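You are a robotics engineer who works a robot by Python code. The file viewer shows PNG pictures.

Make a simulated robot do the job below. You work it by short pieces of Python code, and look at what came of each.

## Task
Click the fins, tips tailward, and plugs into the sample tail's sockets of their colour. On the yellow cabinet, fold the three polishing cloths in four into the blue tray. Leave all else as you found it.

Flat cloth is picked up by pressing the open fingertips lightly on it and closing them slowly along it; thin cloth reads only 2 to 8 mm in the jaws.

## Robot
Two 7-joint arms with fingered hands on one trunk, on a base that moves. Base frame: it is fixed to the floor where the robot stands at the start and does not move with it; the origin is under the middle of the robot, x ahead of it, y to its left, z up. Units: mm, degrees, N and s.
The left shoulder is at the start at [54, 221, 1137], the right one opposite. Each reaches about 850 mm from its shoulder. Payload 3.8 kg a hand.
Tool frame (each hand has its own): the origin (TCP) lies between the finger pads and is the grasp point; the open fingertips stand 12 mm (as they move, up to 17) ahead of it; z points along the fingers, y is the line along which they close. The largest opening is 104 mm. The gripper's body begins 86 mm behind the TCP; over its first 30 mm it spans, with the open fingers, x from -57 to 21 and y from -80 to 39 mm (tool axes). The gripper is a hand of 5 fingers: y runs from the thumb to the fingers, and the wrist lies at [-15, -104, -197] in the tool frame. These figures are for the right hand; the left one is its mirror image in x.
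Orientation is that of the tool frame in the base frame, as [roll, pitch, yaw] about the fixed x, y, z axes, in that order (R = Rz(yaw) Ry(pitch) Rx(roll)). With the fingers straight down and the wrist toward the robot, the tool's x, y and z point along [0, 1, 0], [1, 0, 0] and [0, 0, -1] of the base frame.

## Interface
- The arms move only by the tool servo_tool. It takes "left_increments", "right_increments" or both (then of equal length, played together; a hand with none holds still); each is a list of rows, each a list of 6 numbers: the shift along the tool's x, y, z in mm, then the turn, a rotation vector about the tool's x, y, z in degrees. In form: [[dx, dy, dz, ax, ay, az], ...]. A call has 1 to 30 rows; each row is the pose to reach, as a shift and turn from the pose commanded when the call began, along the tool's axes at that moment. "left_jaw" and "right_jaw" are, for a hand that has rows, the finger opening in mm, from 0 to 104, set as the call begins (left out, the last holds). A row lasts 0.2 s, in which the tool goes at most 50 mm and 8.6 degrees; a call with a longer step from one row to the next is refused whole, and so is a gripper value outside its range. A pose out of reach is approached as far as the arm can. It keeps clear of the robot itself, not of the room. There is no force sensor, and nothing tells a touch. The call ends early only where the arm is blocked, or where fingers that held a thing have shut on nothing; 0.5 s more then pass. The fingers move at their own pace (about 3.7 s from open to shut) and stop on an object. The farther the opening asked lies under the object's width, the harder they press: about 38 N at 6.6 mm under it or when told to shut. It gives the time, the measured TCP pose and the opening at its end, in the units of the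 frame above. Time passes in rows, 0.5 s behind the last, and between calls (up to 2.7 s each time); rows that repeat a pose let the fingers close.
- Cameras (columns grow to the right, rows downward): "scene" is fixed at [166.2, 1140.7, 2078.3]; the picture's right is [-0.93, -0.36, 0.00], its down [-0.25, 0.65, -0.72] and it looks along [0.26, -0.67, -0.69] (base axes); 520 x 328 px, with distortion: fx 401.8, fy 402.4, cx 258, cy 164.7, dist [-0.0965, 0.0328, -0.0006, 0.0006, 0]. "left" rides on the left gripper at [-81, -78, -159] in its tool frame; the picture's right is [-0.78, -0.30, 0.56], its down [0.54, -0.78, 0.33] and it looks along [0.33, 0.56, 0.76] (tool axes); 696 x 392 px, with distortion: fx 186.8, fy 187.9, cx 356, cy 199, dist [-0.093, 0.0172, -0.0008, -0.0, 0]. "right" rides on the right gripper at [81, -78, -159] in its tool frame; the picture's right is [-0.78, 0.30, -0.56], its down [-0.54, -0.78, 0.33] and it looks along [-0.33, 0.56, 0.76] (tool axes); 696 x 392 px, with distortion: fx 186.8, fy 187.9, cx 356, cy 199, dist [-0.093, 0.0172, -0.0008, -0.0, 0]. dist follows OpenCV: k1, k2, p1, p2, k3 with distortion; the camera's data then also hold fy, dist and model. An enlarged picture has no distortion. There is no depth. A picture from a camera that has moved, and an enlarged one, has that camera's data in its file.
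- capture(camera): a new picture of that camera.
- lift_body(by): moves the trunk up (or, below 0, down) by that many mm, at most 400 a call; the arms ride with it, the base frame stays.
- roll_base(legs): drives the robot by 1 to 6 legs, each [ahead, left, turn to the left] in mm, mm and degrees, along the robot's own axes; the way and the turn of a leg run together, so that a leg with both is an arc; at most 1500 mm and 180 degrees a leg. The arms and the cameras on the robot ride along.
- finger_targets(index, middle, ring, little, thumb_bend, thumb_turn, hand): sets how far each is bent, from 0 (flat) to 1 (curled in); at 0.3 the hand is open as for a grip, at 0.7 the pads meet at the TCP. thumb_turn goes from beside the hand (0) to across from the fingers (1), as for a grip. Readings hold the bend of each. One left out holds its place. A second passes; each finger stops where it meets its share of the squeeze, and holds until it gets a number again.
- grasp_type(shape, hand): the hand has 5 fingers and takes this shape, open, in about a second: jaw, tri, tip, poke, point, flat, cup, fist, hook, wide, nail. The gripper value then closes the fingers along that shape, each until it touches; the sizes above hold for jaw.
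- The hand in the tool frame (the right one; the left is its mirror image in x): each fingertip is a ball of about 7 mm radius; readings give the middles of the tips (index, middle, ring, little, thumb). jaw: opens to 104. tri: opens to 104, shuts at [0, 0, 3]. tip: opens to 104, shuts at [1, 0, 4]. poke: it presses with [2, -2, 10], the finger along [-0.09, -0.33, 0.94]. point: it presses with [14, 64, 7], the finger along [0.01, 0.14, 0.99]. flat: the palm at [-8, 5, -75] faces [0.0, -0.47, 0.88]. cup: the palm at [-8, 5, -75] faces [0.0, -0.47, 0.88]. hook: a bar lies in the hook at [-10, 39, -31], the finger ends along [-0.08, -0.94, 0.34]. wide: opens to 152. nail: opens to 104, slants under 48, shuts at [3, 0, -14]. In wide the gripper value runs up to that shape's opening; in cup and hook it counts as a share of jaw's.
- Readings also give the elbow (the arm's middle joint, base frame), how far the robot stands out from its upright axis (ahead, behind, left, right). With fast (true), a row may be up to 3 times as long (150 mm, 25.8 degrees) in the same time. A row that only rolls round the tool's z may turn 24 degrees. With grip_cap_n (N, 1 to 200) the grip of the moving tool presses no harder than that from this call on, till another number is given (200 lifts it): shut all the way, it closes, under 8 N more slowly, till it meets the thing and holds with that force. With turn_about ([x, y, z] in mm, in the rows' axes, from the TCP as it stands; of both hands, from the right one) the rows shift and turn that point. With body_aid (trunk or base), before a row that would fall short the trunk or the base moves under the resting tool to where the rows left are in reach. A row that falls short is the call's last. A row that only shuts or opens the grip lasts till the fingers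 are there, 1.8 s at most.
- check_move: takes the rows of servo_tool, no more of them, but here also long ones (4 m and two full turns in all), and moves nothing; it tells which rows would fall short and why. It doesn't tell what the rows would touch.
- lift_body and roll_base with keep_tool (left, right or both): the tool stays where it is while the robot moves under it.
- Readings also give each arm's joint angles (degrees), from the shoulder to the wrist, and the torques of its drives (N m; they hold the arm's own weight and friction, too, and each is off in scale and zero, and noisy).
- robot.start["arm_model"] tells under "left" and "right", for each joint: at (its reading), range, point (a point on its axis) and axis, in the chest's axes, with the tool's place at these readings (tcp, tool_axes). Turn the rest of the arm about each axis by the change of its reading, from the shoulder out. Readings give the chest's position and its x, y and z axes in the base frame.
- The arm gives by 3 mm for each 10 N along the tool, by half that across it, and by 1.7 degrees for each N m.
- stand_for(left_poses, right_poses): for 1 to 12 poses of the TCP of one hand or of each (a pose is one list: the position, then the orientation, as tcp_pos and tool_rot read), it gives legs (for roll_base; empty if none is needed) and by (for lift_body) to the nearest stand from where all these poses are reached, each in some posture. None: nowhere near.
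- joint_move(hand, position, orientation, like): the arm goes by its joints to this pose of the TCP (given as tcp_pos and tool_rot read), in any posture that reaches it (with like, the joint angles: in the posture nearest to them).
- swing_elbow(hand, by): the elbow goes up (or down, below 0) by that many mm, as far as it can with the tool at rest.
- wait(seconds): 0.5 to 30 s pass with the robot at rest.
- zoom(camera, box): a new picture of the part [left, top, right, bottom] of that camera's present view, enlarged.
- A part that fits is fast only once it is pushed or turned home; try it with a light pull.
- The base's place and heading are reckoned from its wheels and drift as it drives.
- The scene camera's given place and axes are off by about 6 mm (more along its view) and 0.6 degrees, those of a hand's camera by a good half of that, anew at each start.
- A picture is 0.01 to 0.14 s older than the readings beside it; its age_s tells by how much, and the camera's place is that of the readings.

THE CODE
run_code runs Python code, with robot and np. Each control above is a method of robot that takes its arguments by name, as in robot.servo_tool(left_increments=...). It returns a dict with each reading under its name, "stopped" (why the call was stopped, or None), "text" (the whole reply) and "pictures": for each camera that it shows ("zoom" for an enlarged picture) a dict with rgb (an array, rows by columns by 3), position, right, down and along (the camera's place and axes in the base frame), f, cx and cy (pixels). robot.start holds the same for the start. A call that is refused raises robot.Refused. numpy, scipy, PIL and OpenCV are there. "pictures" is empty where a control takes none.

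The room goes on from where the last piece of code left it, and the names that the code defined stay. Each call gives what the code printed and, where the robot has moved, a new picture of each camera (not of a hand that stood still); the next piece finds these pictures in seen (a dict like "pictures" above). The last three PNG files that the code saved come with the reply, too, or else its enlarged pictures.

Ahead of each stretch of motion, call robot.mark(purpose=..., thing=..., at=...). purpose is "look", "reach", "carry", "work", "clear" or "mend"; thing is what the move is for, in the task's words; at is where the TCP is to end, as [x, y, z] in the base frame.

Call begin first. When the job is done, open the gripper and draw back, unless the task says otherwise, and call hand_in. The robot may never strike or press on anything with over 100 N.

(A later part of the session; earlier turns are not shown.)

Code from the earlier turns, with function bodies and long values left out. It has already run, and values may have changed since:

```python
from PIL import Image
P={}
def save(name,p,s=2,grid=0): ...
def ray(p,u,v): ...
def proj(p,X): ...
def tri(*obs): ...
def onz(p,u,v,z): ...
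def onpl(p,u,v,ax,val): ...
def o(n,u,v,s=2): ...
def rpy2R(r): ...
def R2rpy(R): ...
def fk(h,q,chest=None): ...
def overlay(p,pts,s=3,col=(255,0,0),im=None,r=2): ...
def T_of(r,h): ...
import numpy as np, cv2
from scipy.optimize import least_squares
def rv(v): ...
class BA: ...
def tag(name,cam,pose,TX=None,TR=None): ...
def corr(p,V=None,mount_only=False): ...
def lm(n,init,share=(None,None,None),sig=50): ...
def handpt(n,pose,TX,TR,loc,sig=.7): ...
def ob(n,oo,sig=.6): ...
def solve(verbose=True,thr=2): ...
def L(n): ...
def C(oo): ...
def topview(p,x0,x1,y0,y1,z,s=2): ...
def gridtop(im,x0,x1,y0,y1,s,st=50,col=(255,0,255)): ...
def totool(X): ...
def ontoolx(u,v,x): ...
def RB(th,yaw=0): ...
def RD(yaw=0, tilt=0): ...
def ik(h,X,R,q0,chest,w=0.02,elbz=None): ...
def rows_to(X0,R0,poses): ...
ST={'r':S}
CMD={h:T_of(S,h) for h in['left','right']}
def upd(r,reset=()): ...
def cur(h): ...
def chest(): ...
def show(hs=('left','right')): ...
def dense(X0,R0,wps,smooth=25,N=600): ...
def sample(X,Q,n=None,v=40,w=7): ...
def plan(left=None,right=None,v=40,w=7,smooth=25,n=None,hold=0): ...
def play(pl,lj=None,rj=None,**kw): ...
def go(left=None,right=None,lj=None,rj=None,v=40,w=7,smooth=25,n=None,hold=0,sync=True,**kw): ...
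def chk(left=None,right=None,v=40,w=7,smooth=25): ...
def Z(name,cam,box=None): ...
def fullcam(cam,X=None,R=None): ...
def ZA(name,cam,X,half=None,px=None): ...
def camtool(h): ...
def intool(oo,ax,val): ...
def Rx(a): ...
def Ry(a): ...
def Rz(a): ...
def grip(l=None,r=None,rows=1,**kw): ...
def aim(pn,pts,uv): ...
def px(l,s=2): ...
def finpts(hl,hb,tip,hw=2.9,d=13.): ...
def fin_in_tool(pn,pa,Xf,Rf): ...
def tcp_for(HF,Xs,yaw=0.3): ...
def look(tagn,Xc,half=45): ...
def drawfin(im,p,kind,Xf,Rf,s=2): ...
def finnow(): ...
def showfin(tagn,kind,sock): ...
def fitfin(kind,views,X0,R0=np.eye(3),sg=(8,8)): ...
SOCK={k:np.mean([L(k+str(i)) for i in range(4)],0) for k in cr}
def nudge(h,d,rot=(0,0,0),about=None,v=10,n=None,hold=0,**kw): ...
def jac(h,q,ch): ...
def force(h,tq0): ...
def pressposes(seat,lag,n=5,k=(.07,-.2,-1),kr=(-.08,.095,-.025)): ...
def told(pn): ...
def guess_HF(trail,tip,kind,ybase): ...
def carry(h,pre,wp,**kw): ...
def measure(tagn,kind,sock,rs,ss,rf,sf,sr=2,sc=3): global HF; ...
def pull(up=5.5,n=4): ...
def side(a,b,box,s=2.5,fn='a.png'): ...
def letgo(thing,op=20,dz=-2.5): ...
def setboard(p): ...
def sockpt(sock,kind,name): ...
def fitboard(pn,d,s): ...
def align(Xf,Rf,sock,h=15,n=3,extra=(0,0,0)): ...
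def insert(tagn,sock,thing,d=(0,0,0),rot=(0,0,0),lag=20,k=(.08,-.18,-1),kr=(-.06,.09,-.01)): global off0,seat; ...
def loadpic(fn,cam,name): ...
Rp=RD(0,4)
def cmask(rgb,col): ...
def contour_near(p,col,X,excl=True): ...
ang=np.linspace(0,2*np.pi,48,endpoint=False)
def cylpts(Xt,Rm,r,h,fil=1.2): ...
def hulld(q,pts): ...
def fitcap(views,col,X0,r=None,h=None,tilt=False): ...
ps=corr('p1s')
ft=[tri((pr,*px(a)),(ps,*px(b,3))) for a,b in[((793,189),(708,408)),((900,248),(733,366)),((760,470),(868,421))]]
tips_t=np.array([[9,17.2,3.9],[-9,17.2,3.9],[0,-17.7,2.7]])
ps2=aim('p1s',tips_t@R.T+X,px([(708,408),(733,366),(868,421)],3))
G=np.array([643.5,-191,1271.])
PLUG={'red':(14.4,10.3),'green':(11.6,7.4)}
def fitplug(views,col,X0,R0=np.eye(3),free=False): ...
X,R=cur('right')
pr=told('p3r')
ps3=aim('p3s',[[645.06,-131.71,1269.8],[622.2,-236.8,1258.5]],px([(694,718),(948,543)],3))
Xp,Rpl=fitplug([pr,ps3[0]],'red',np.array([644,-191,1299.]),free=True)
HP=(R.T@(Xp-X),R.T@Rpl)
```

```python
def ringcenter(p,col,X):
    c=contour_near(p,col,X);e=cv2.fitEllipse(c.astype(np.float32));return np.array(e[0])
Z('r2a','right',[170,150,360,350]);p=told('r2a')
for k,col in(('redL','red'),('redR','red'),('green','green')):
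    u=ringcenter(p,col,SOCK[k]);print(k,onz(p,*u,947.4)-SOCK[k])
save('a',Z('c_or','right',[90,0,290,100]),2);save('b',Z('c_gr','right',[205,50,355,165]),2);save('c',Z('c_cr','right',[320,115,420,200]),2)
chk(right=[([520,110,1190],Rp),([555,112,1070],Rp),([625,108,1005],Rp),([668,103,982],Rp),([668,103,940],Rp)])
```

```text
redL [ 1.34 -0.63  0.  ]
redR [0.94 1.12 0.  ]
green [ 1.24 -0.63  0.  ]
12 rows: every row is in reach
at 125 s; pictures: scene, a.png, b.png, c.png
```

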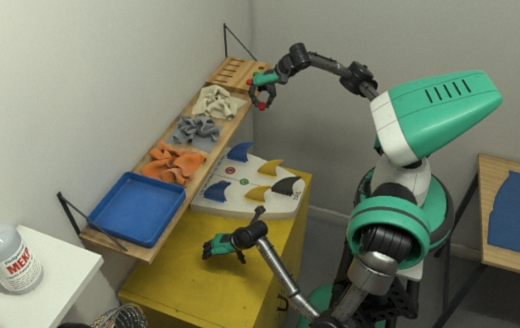

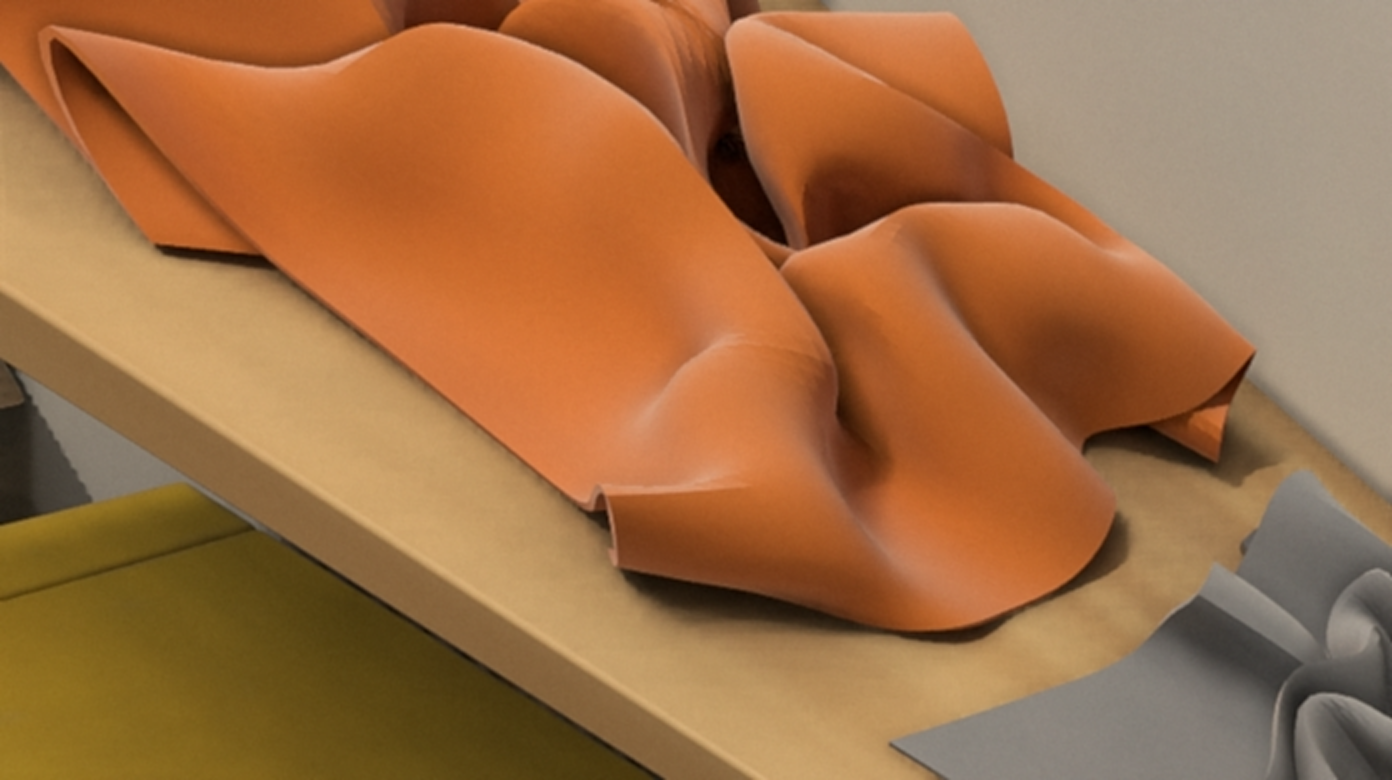

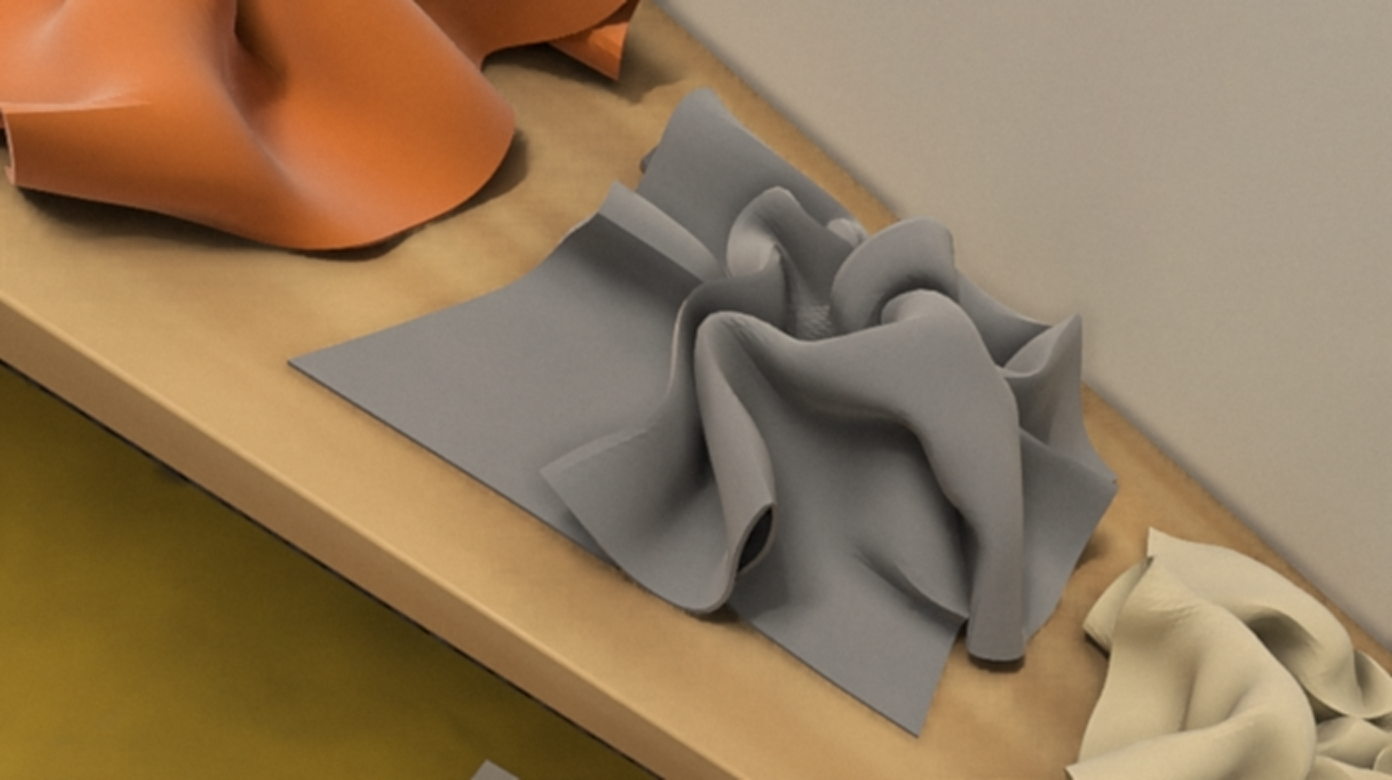

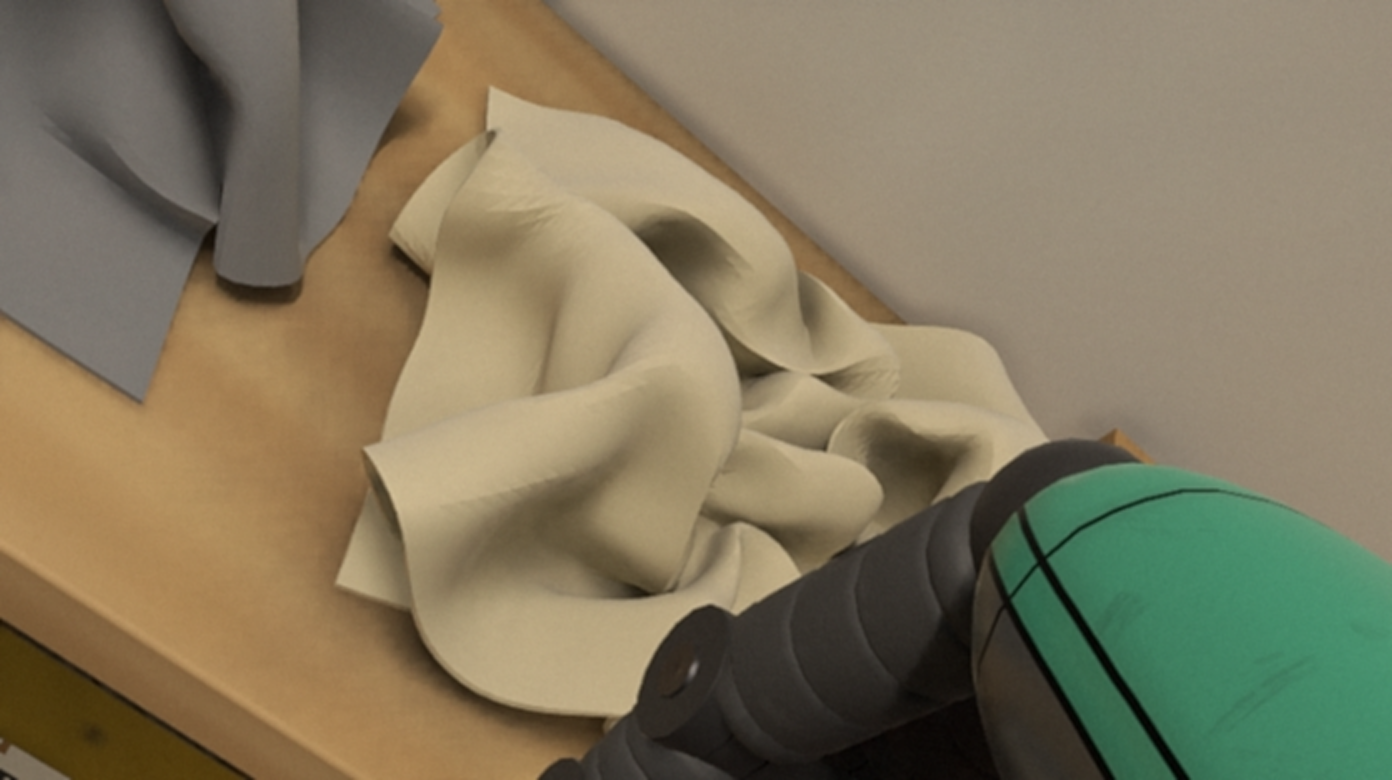

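```python
Rp=RD(0,4);T_=SOCK['redR']+[1,0,33]
go(right=[([520,108,1190],Rp),([553,112,1070],Rp),([625,109,1007],Rp),(T_,Rp)],smooth=18)
show(['right'])
look('r1',SOCK['redR']+[0,0,15],40);save('a',P['r1r'],2);save('b',P['r1s'],3)
X,R=cur('right');save('c',ZA('r1w','scene',X+R@[-15,-80,-170],110),2)
```

```text
t 127.6 stopped None base [49.5, 291.1, -0.1] chest [26.4, 291.8, 1294.5] [0.9997, 0.0008, -0.0237]
right [670.7, 100.3, 979.7] [176.0, 0.3, 90.0] open 15.5 tri q [66.6, 41.8, -75.1, 83.6, 41.5, -56.6, 50.4] elb [285.0, -101.9, 1202.0] 
   cmd-meas [0.4 0.3 0.7] [0.3 0.  0. ] tq [19.9, 2.14, 8.41, 2.49, -0.37, 0.58, 0.08]
at 128 s; pictures: scene, right, a.png, b.png, c.png
```

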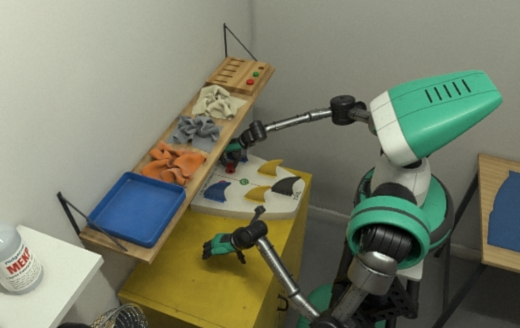

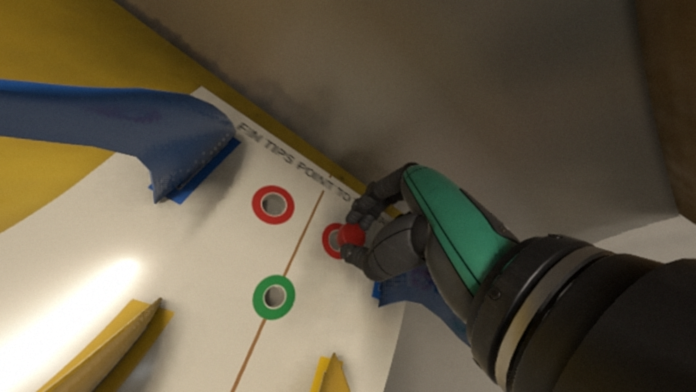

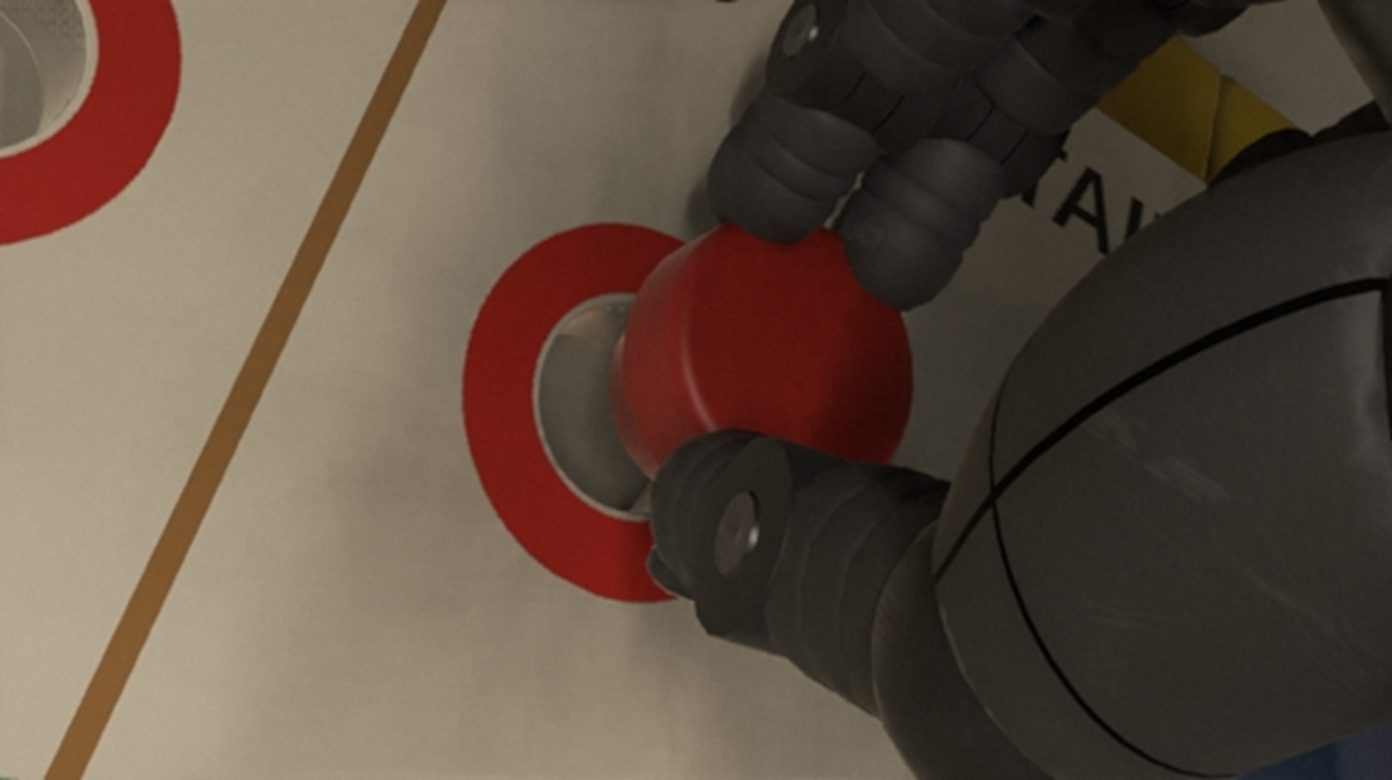

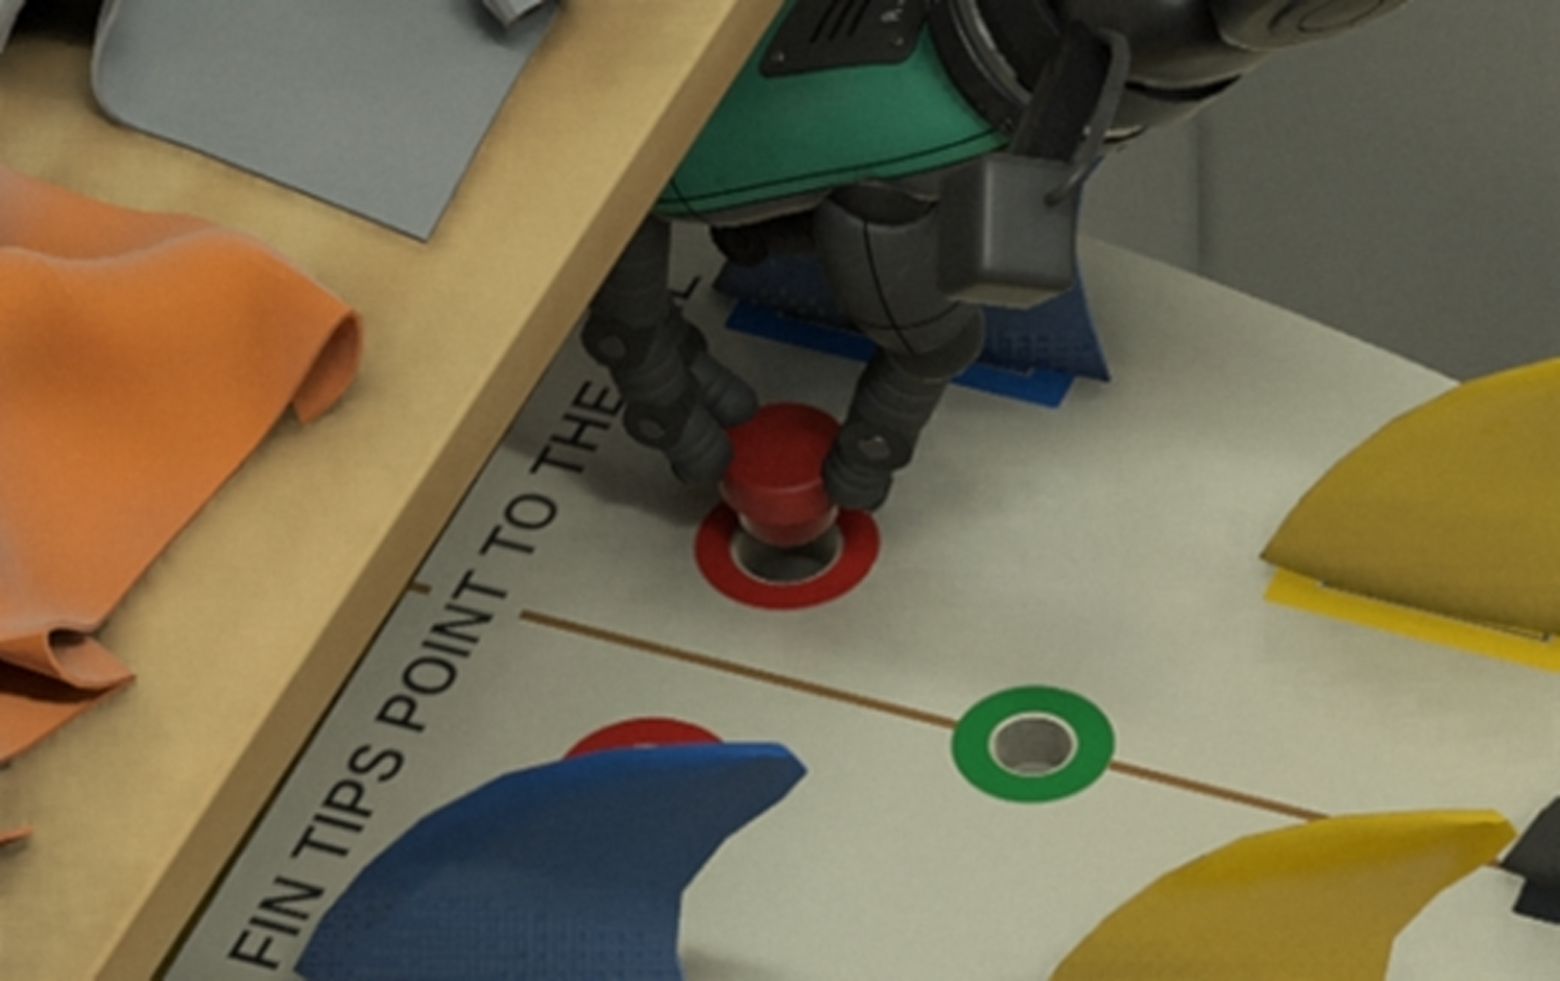

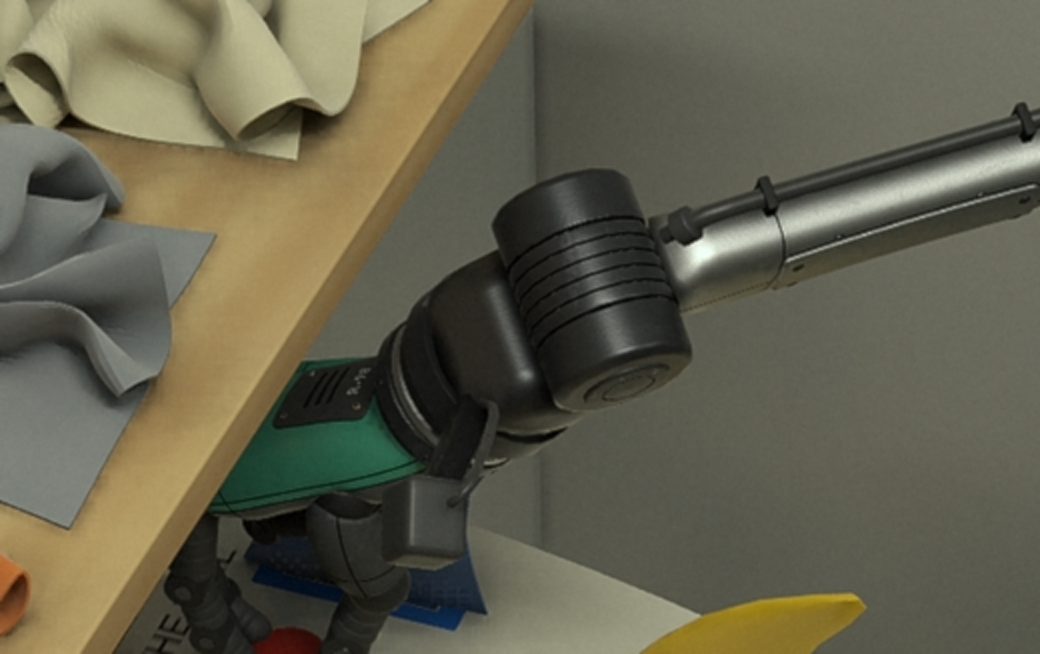

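```python
RING={'redL':('red',np.array([0,40.15,0.])),'redR':('red',np.array([0,-40.15,0.])),'green':('green',np.array([-74.6,0,0.]))}
def ring_edges(p,Xc,r,col,n=72,w=5):
    # subpixel outer edge of a coloured ring on the pale board
    a=np.linspace(0,2*np.pi,n,endpoint=False);im=p['rgb'].astype(np.float32);out=[]
    for t in a:
        d=np.array([np.cos(t),np.sin(t),0]);rs=np.linspace(r-w,r+w,81);q=proj(p,Xc+np.outer(rs,d)).astype(np.float32)
        if q.min()<1 or q[:,0].max()>im.shape[1]-2 or q[:,1].max()>im.shape[0]-2: continue
        v=cv2.remap(im,q[:,:1],q[:,1:],cv2.INTER_LINEAR)[:,0]+1
        ch=(v[:,0]-v[:,1])/v.sum(1) if col=='red' else (v[:,1]-v[:,0])/v.sum(1)
        inside=v[ch>ch.max()*.85].mean(0) if ch.max()>.15 else None;outside=v[-8:].mean(0)
        if inside is None or abs(ch[-8:].mean())>.06 or outside[2]<1.8*inside[2]*(1 if col=='red' else .8) or outside[2]<45: continue
        k=2 if col=='red' else 0;f=(v[:,k]-inside[k])/(outside[k]-inside[k]);i=np.where(f<.5)[0]
        if len(i)==0 or i[-1]>=79 or ch[max(i[-1]-8,0)]<ch.max()*.6: continue
        i=i[-1];e=(.5-f[i])/(f[i+1]-f[i]);out.append(q[i]*(1-e)+q[i+1]*e)
    return np.array(out)
def fitrings(p,X0,yaw0=.6,skip=()):
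    x=np.r_[X0,0,0,yaw0,20.4,17.4]
    for it in range(3):
        Rm=rv(x[3:6]);E={k:ring_edges(p,x[:3]+Rm@v,x[6 if c=='red' else 7],c,w=5 if it==0 else 3) for k,(c,v) in RING.items() if k not in skip};E={k:e for k,e in E.items() if len(e)>5}
        D={k:np.array([ray(p,*u)[1] for u in e]) for k,e in E.items()}
        def f(x):
            Rm=rv(x[3:6]);o_=Rm.T@(p['position']-x[:3]);out=[]
            for k,d in D.items():
                dd=d@Rm;h=o_+dd*(-o_[2]/dd[:,2])[:,None];out.append((np.linalg.norm(h-RING[k][1],axis=1)-x[6 if RING[k][0]=='red' else 7])/.15)
            return np.r_[np.concatenate(out),x[3:5]/.5,(x[:3]-X0)/10]
        s=least_squares(f,x,loss='cauchy');x=s.x
    print('rings',x,{k:len(e) for k,e in E.items()},np.median(np.abs(s.fun)).round(2))
    return {k:x[:3]+rv(x[3:6])@v for k,(c,v) in RING.items()}
Z('r1b','right',[235,170,385,330]);pb=told('r1b')
RG=fitrings(pb,(SOCK['redL']+SOCK['redR'])/2+[1,0,0]);print(RG)
X,R=cur('right');print('plug by HP',X+R@HP[0])
pr=told('r1r');im=overlay(pr,np.r_[cylpts(X+R@HP[0],np.eye(3),14.4,10.2),cylpts(X+R@HP[0]-[0,0,9],np.eye(3),9.8,13)[-96:]],2,(0,255,255),r=1)
im=overlay(pr,np.r_[RG['redR']+np.c_[20.4*np.cos(ang),20.4*np.sin(ang),0*ang],RG['redR']+np.c_[11*np.cos(ang),11*np.sin(ang),0*ang]],2,(255,255,0),im,1);Image.fromarray(im).save('a.png')
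ps=aim('r1s',[RG['redR'],RG['green']],px([(787,548),(1033,743)],3))[0]
im=overlay(ps,np.r_[cylpts(X+R@HP[0],np.eye(3),14.4,10.2),cylpts(X+R@HP[0]-[0,0,9],np.eye(3),9.8,13)[-96:]][::2],5,(0,255,255),r=1);Image.fromarray(im[550:1100,1000:1650]).resize((1300,1100)).save('b.png')
```

```text
rings [670.14 140.   948.37   0.23  -0.65   0.67  20.79  17.92] {'redL': 72, 'redR': 41, 'green': 69} 0.25
{'redL': array([669.68, 180.15, 948.53]), 'redR': array([670.61,  99.86, 948.21]), 'green': array([595.55, 139.14, 947.53])}
plug by HP [670.41 100.59 978.77]
at 128 s; pictures: a.png, b.png
```

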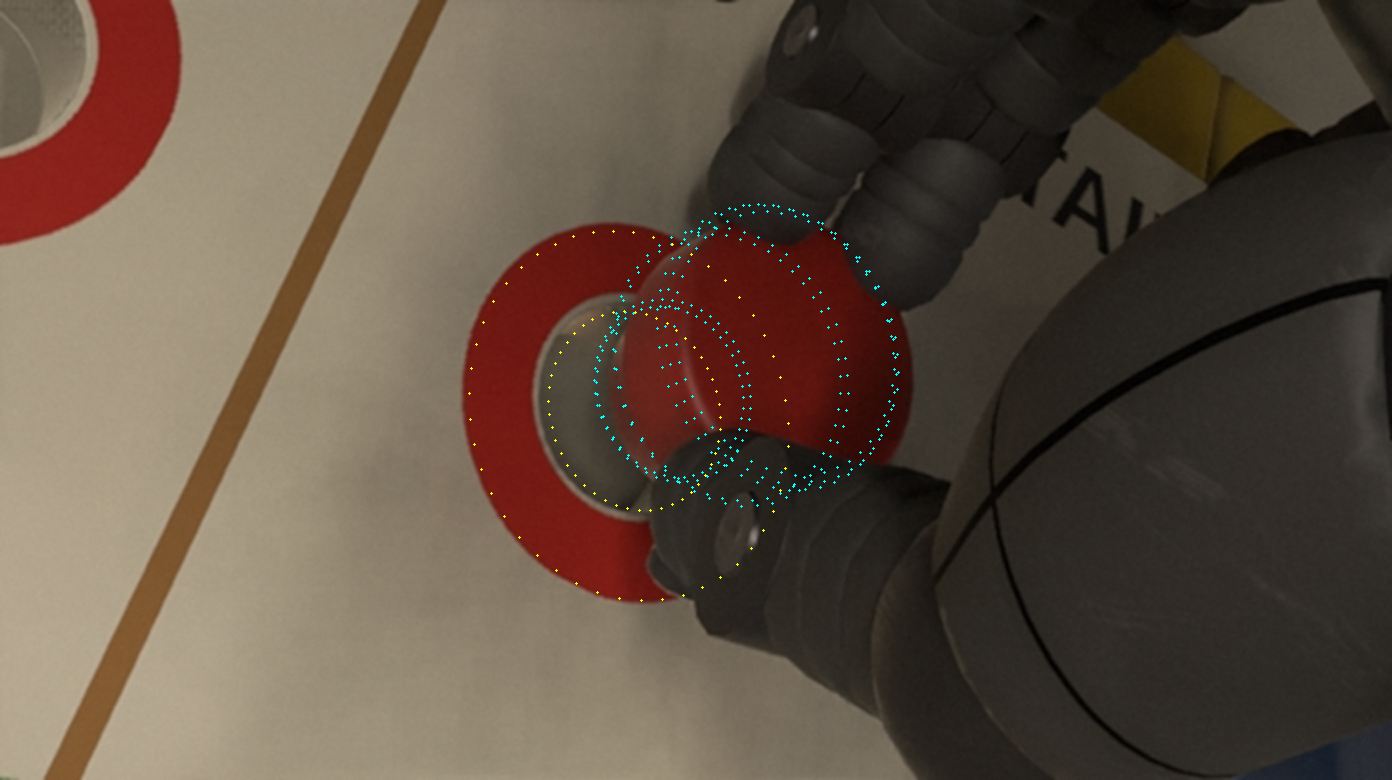

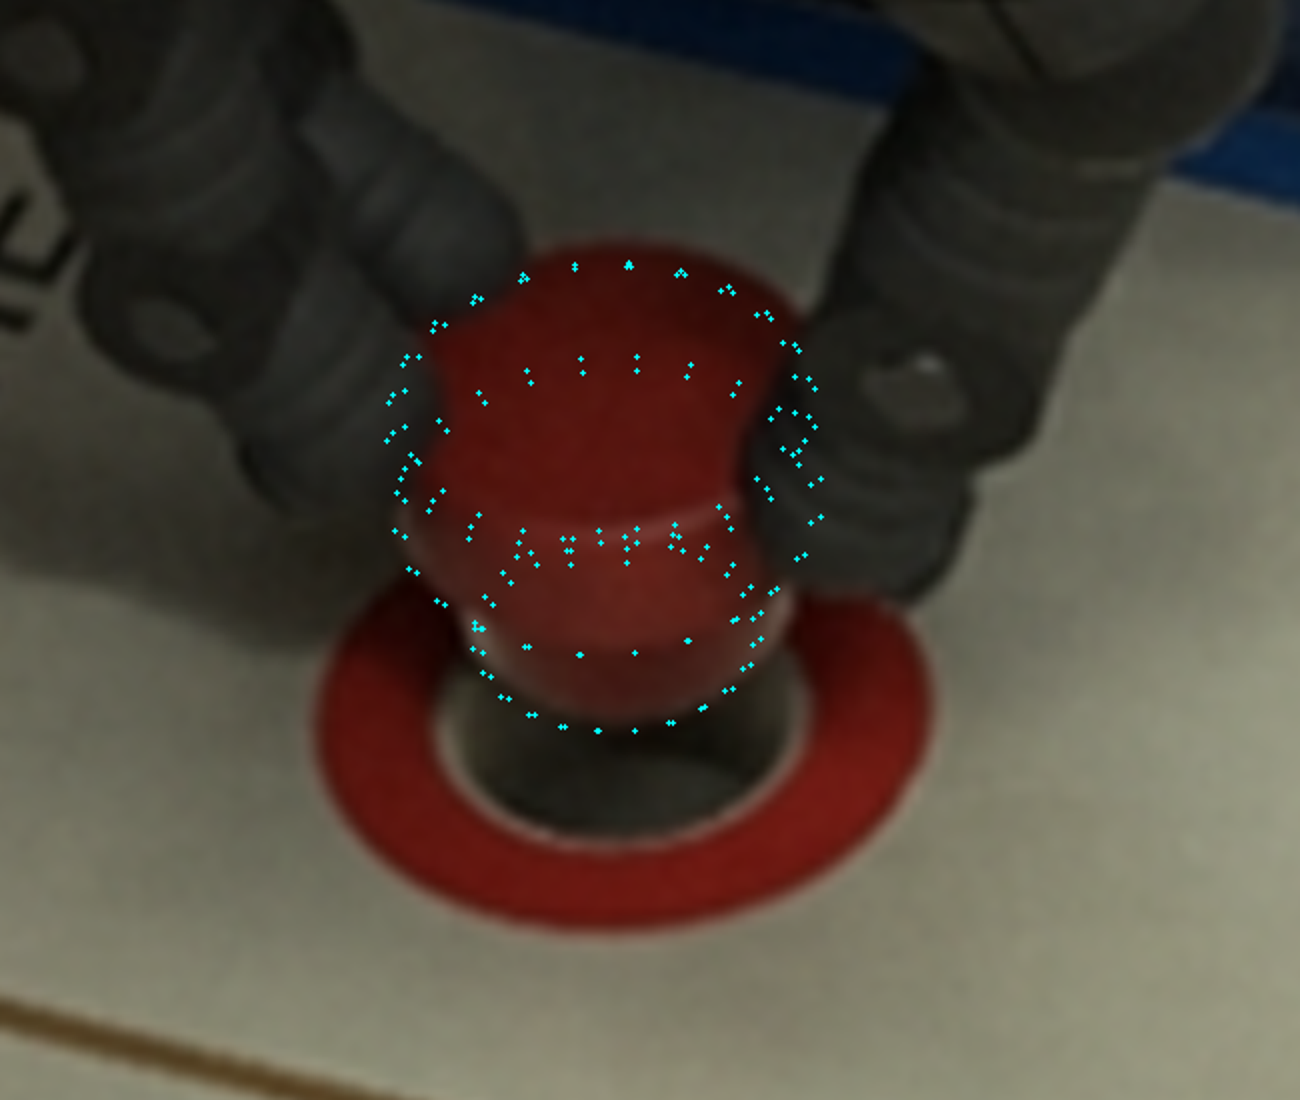

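```python
robot.mark(purpose='work',thing='red plug',at=[671,102,960])
TQ0=np.array(ST['r']['right_joint torques'])
X,R=CMD['right'];m0=cur('right')[0];X=X+[.3,1.3,0]
play({'right':[(X+[0,0,z],R) for z in(-3,-7,-11,-15,-19)]});print(cur('right')[0]-m0,force('right',TQ0))
look('r3',RG['redR']+[0,0,8],35);save('a',P['r3r'],2);save('b',P['r3s'],3)
```

```text
[  0.8   3.8 -10.1] [-3.31  0.33 14.49 -0.14  0.06 -0.18]
at 129 s; pictures: scene, right, a.png, b.png
```

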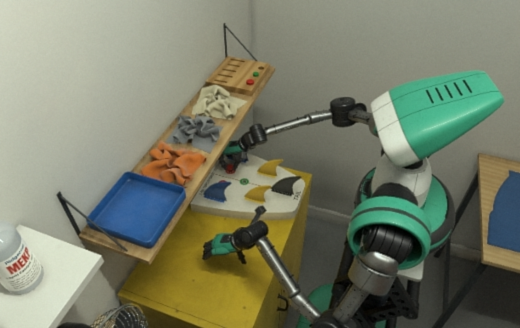

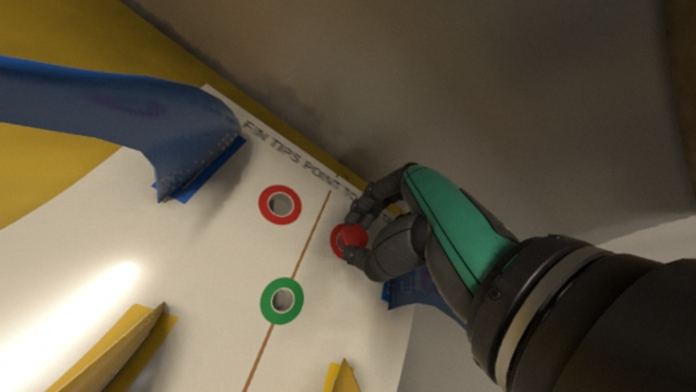

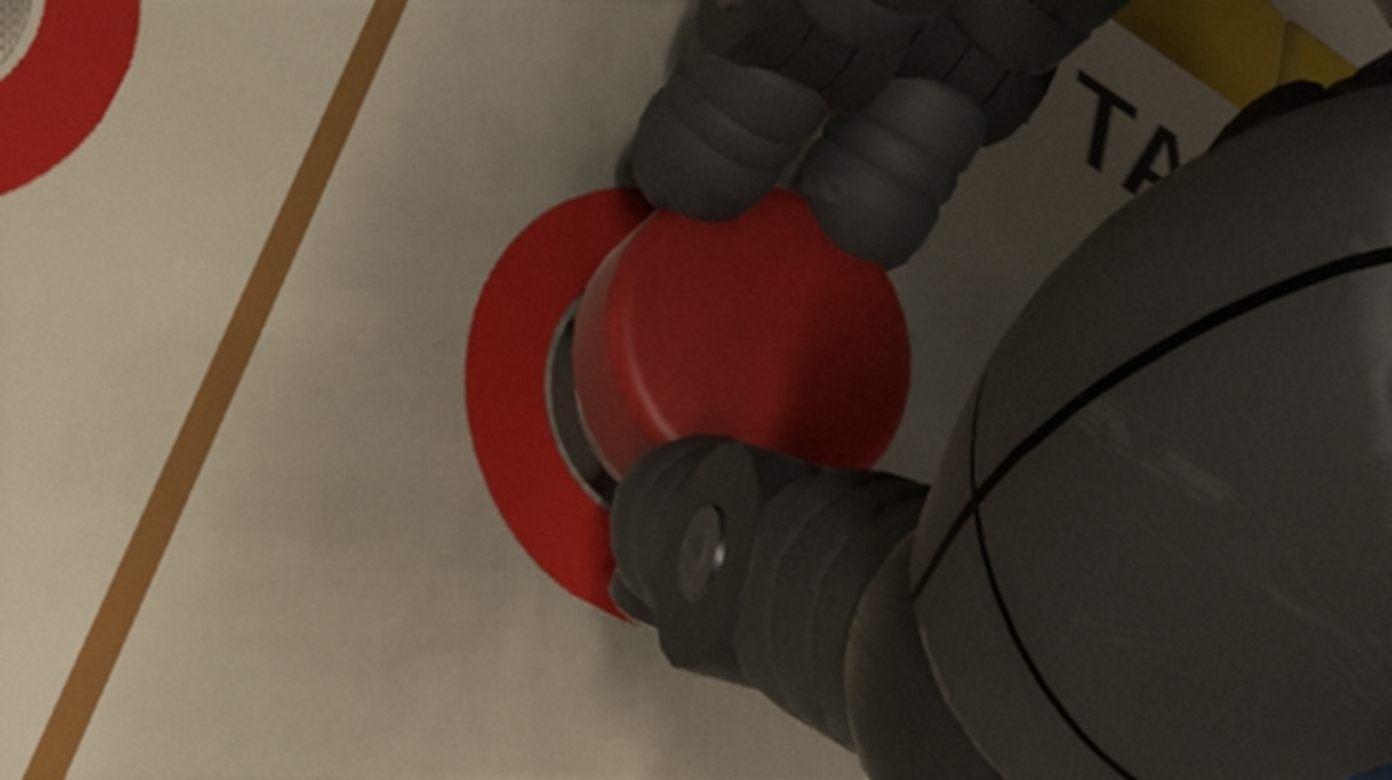

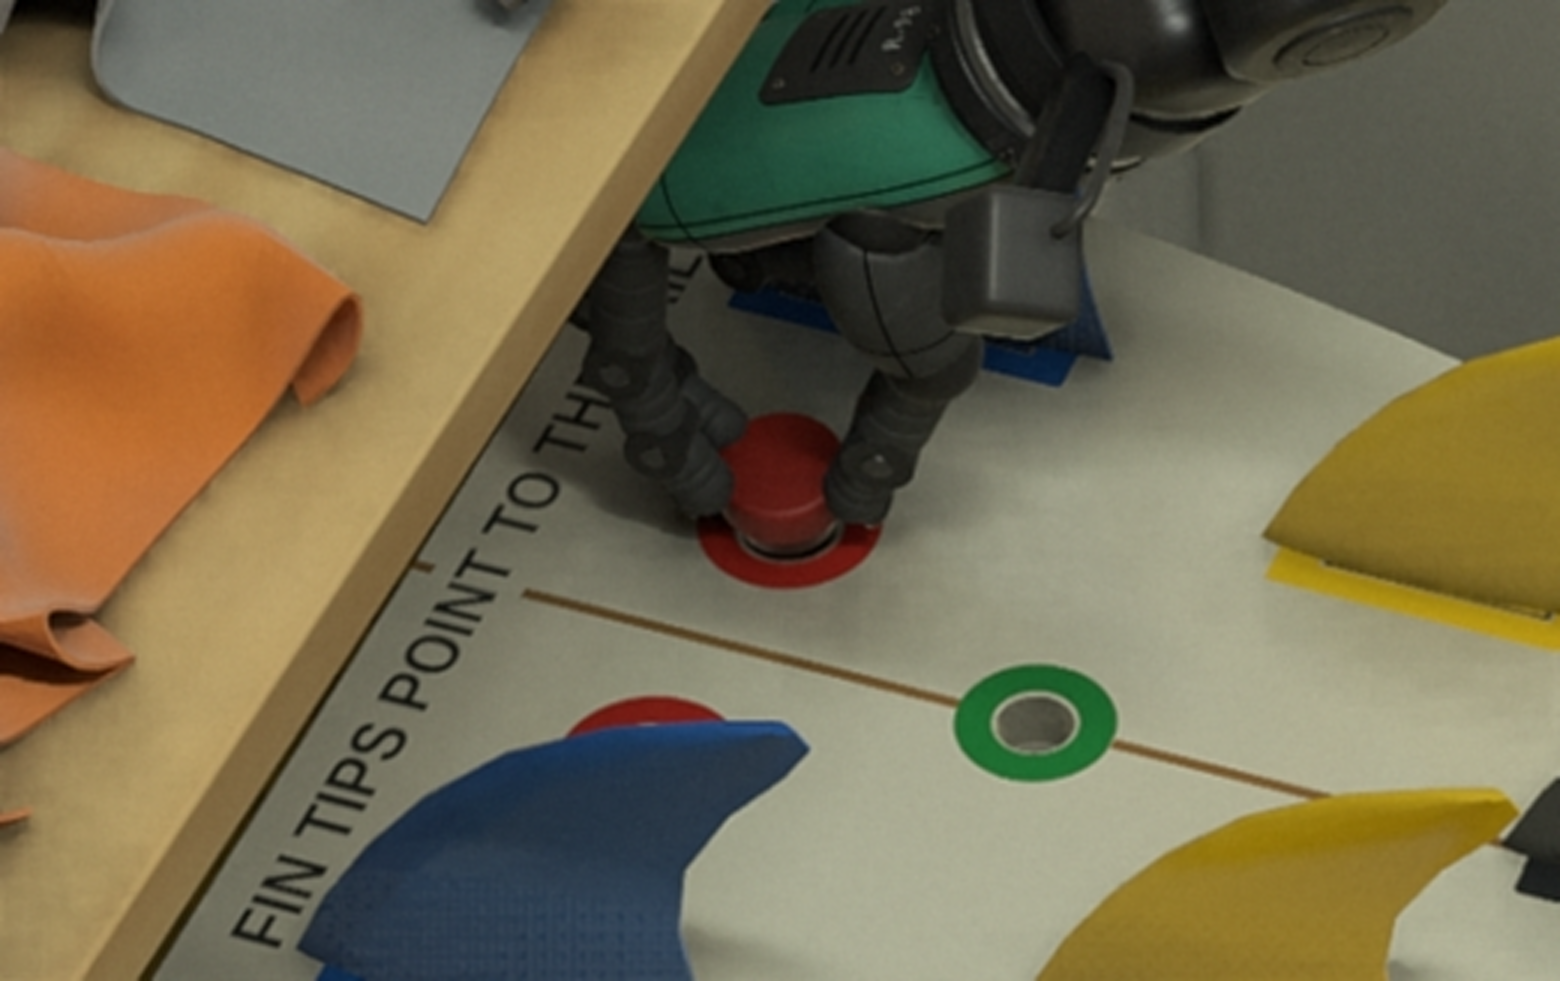

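```python
robot.mark(purpose='mend',thing='red plug',at=[671,103,974])
play({'right':[(X+[0,0,z],R) for z in(-12,-6,-4)]});print(cur('right')[0]-m0,force('right',TQ0),ST['r']['right_fingertips'])
look('r4',RG['redR']+[0,0,12],30);save('a',P['r4r'],2);Image.fromarray(cv2.resize(P['r4s']['rgb'][90:230,170:350],None,fx=7,fy=7,interpolation=cv2.INTER_CUBIC)).save('b.png')
Z('r4b','right',[235,170,385,330]);RG=fitrings(told('r4b'),(RG['redL']+RG['redR'])/2);print(RG)
```

```text
[ 0.6  0.8 -4. ] [ 0.32  0.09 -0.89 -0.01 -0.18 -0.08] [[8.4, 13.6, 4.1], [-10.9, 14.3, 2.8], [-25.4, -4.0, -65.0], [-36.7, -5.0, -71.4], [3.0, -18.8, 3.4]]
rings [670.53 137.39 948.07   0.3   -0.32   0.43  20.82  17.91] {'redL': 72, 'redR': 35, 'green': 70} 0.21
{'redL': array([670.22, 177.54, 948.29]), 'redR': array([670.83,  97.24, 947.86]), 'green': array([595.93, 136.83, 947.65])}
at 130 s; pictures: scene, right, a.png, b.png
```

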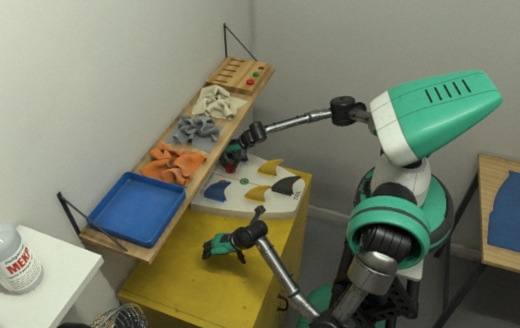

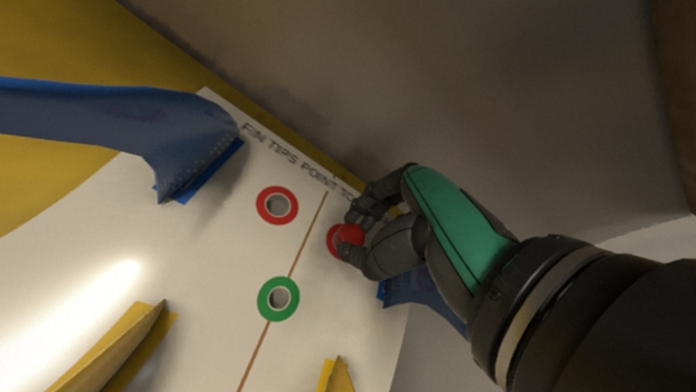

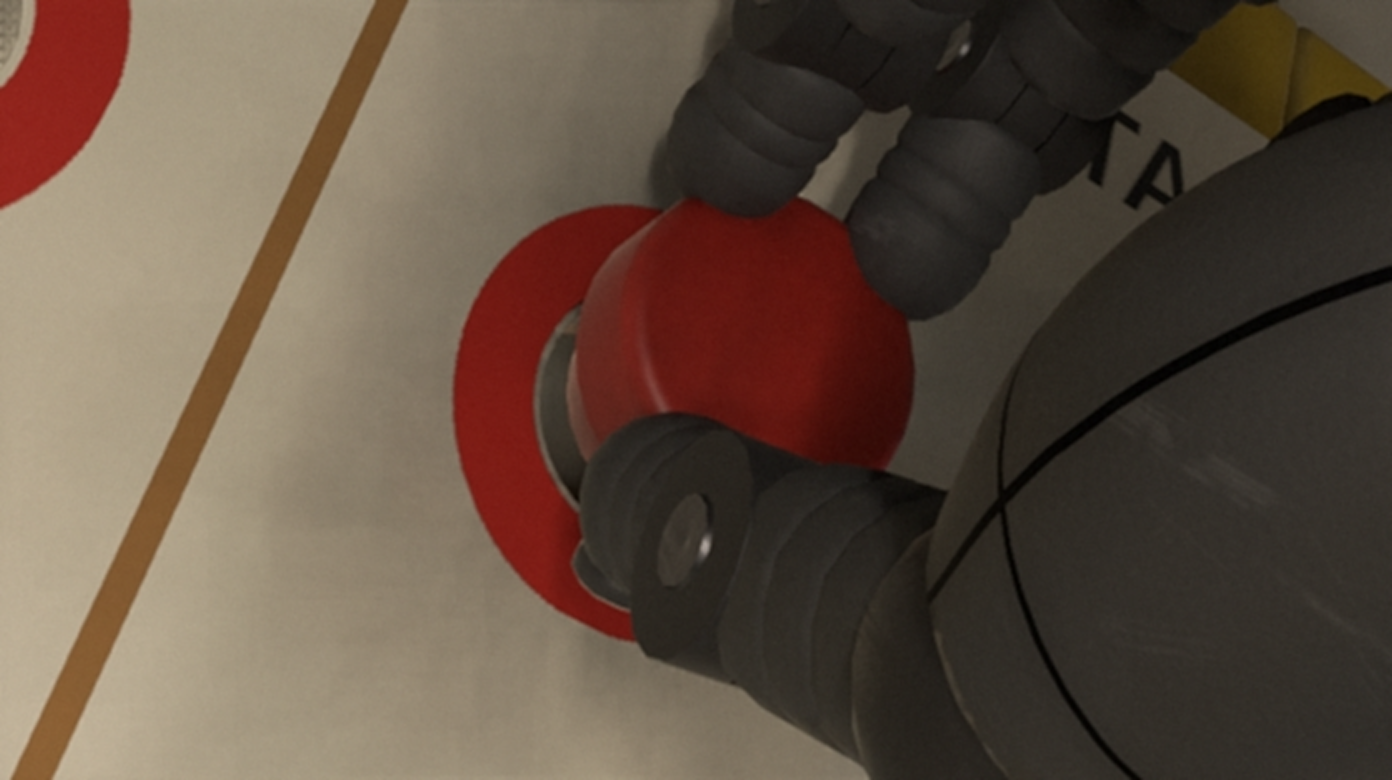

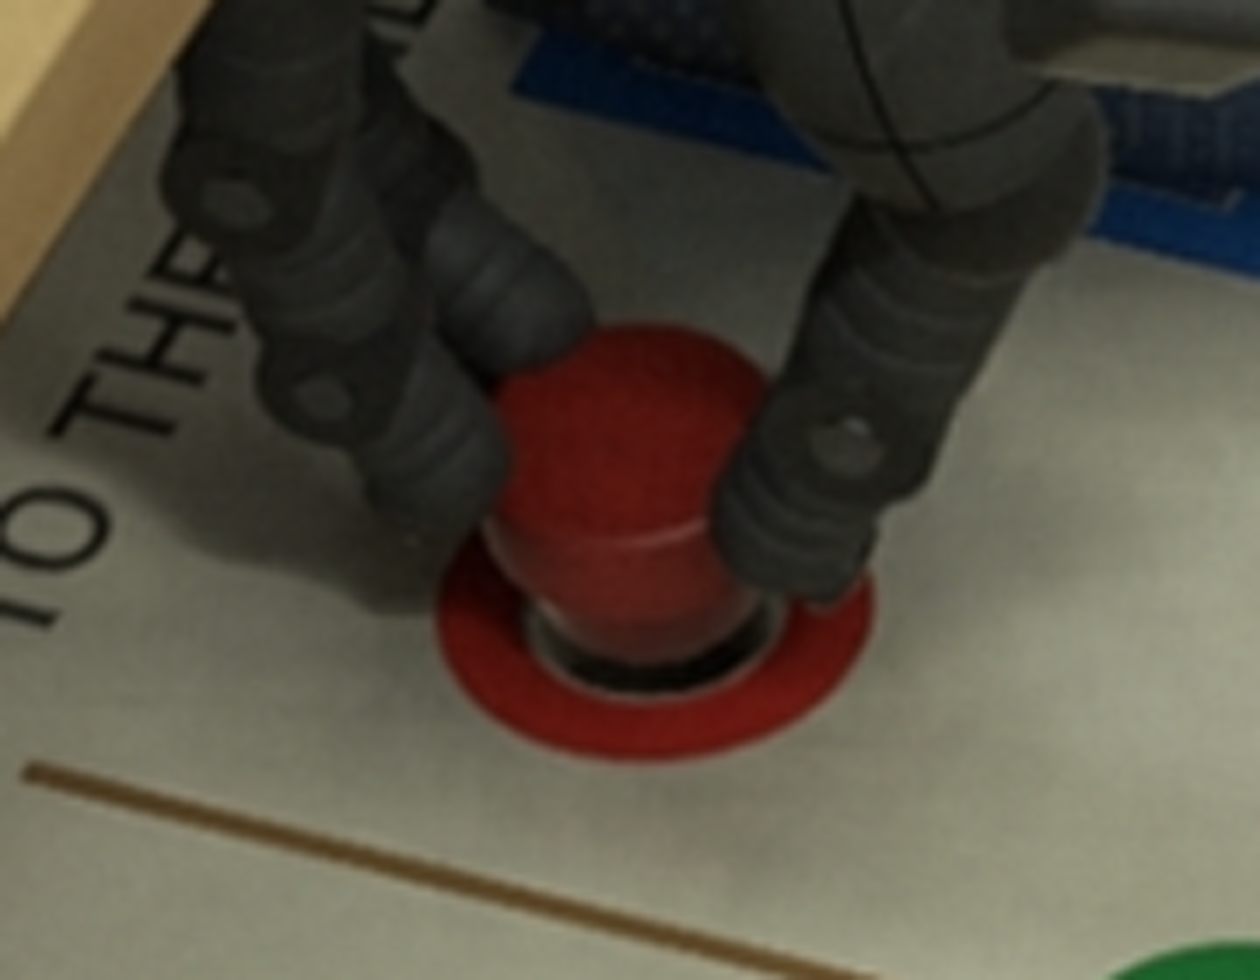

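```python
def fitplug2(views,col,X0,prior=(2,2,1.5),st=8):
    rc,rs=PLUG[col]
    def f(x):
        Rm=rv(np.r_[x[3:5],0]);out=[]
        for p,cp,sp,sg in views:
            if len(cp): out.append((hulld(proj(p,cylpts(x[:3],Rm,rc+x[6],10.2)),cp)-.4)/sg)
            if len(sp): out.append((hulld(proj(p,cylpts(x[:3]-9*Rm[:,2],Rm,rs+x[5],13,.8)),sp)-.4)/sg)
        return np.r_[np.concatenate(out),x[3:5]/st,x[5:7]/.3,(x[:3]-X0)/prior]
    s=least_squares(f,np.r_[X0,0,0,0,0],loss='soft_l1');Rm=rv(np.r_[s.x[3:5],0])
    print('plug',s.x,'stem end',s.x[:3]-22*Rm[:,2],'res',s.fun[:-7].round(1),'sd',np.sqrt(np.diag(np.linalg.inv(s.jac.T@s.jac))).round(1));return s.x[:3],Rm
def sceneonrings(pn,RG):
    p=corr(pn)
    for it in range(2):
        E={k:ring_edges(p,RG[k],20.8 if k!='green' else 17.9,RING[k][0],w=7 if it==0 else 3) for k in RG};E={k:e for k,e in E.items() if len(e)>20}
        def f(x):
            q=dict(p);q['position']=p['position']+x[0]*p['right']+x[1]*p['down']
            return np.concatenate([np.linalg.norm(np.array([onz(q,*u,RG[k][2]) for u in e])-RG[k],axis=1)-(20.8 if k!='green' else 17.9) for k,e in E.items()])
        def f(x):
            out=[]
            for k,e in E.items():
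                D=np.array([ray(p,*u)[1] for u in e]);o_=p['position']+x[0]*p['right']+x[1]*p['down'];h=o_+D*((RG[k][2]-o_[2])/D[:,2])[:,None];out.append(np.linalg.norm(h-RG[k],axis=1)-(20.8 if k!='green' else 17.9))
            return np.concatenate(out)
        s=least_squares(f,[0,0],loss='cauchy',f_scale=.4);p=dict(p);p['position']=p['position']+s.x[0]*p['right']+s.x[1]*p['down'];print('scene shift',s.x,{k:len(e) for k,e in E.items()})
    return p
ps=sceneonrings('r4s',RG);pr=told('r4r');X,R=cur('right')
pb=told('r4b');e=ring_edges(pr,RG['redR'],20.8,'red');print('ring check',np.round([np.linalg.norm(onz(pr,*u,RG['redR'][2])-RG['redR']) for u in e],1))
Xp,Rpl=fitplug2([(pr,px([(690,197),(650,222),(615,252),(590,290),(577,335),(800,196),(845,220),(909,325),(915,370),(908,420),(886,468)]),px([(568,380),(570,410),(583,460)]),.8),
 (ps,px([(595,325),(650,322),(710,340),(760,380),(486,525),(510,580),(560,615),(630,630)],7)+[170,90],px([(560,632),(600,658),(640,665),(690,655),(740,615)],7)+[170,90],.5)],'red',X+R@HP[0])
print(RG['redR'],X)
sceneonrings('r1s',RG);sceneonrings('r3s',RG);
```

```text
scene shift [ 0.02 -2.1 ] {'redL': 24, 'redR': 35, 'green': 70}
scene shift [ 0.   -0.08] {'redR': 24, 'green': 23}
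ring check [21.5 21.5 21.5 21.5 21.4 21.5 21.4 21.4 21.3 21.3 21.4 21.3 21.3 21.3 21.2 21.2 21.2 21.1 21.1 21.1 21.  21.  20.8 20.9 20.9 20.8 20.8 20.9 20.7
 20.7 20.7 20.5 20.6 20.7]
plug [670.71 100.38 973.49  -6.65  -1.2    0.07   0.38] stem end [671.17  97.83 951.65] res [-0.4  0.5 -0.2 -0.5 -0.2 -0.3  1.2 -0.4 -0.4 -0.   1.   0.9 -0.4  2.1  1.3  0.7 -0.7 -1.5 -0.3  0.7  1.   1.7 -0.4 -0.4 -0.4 -0.9 -1.4] sd [0.4 0.3 0.4 1.3 1.7 0.2 0.1]
[670.83  97.24 947.86] [671.3 101.1 975.7]
scene shift [ 0.7  -3.22] {'redL': 27, 'redR': 41, 'green': 70}
scene shift [ 0.31 -0.1 ] {'redR': 33}
scene shift [ 0.07 -2.55] {'redL': 25, 'redR': 30, 'green': 70}
scene shift [ 0.3  -0.11] {'redR': 23}
at 130 s; pictures: none, as the robot has not moved
```

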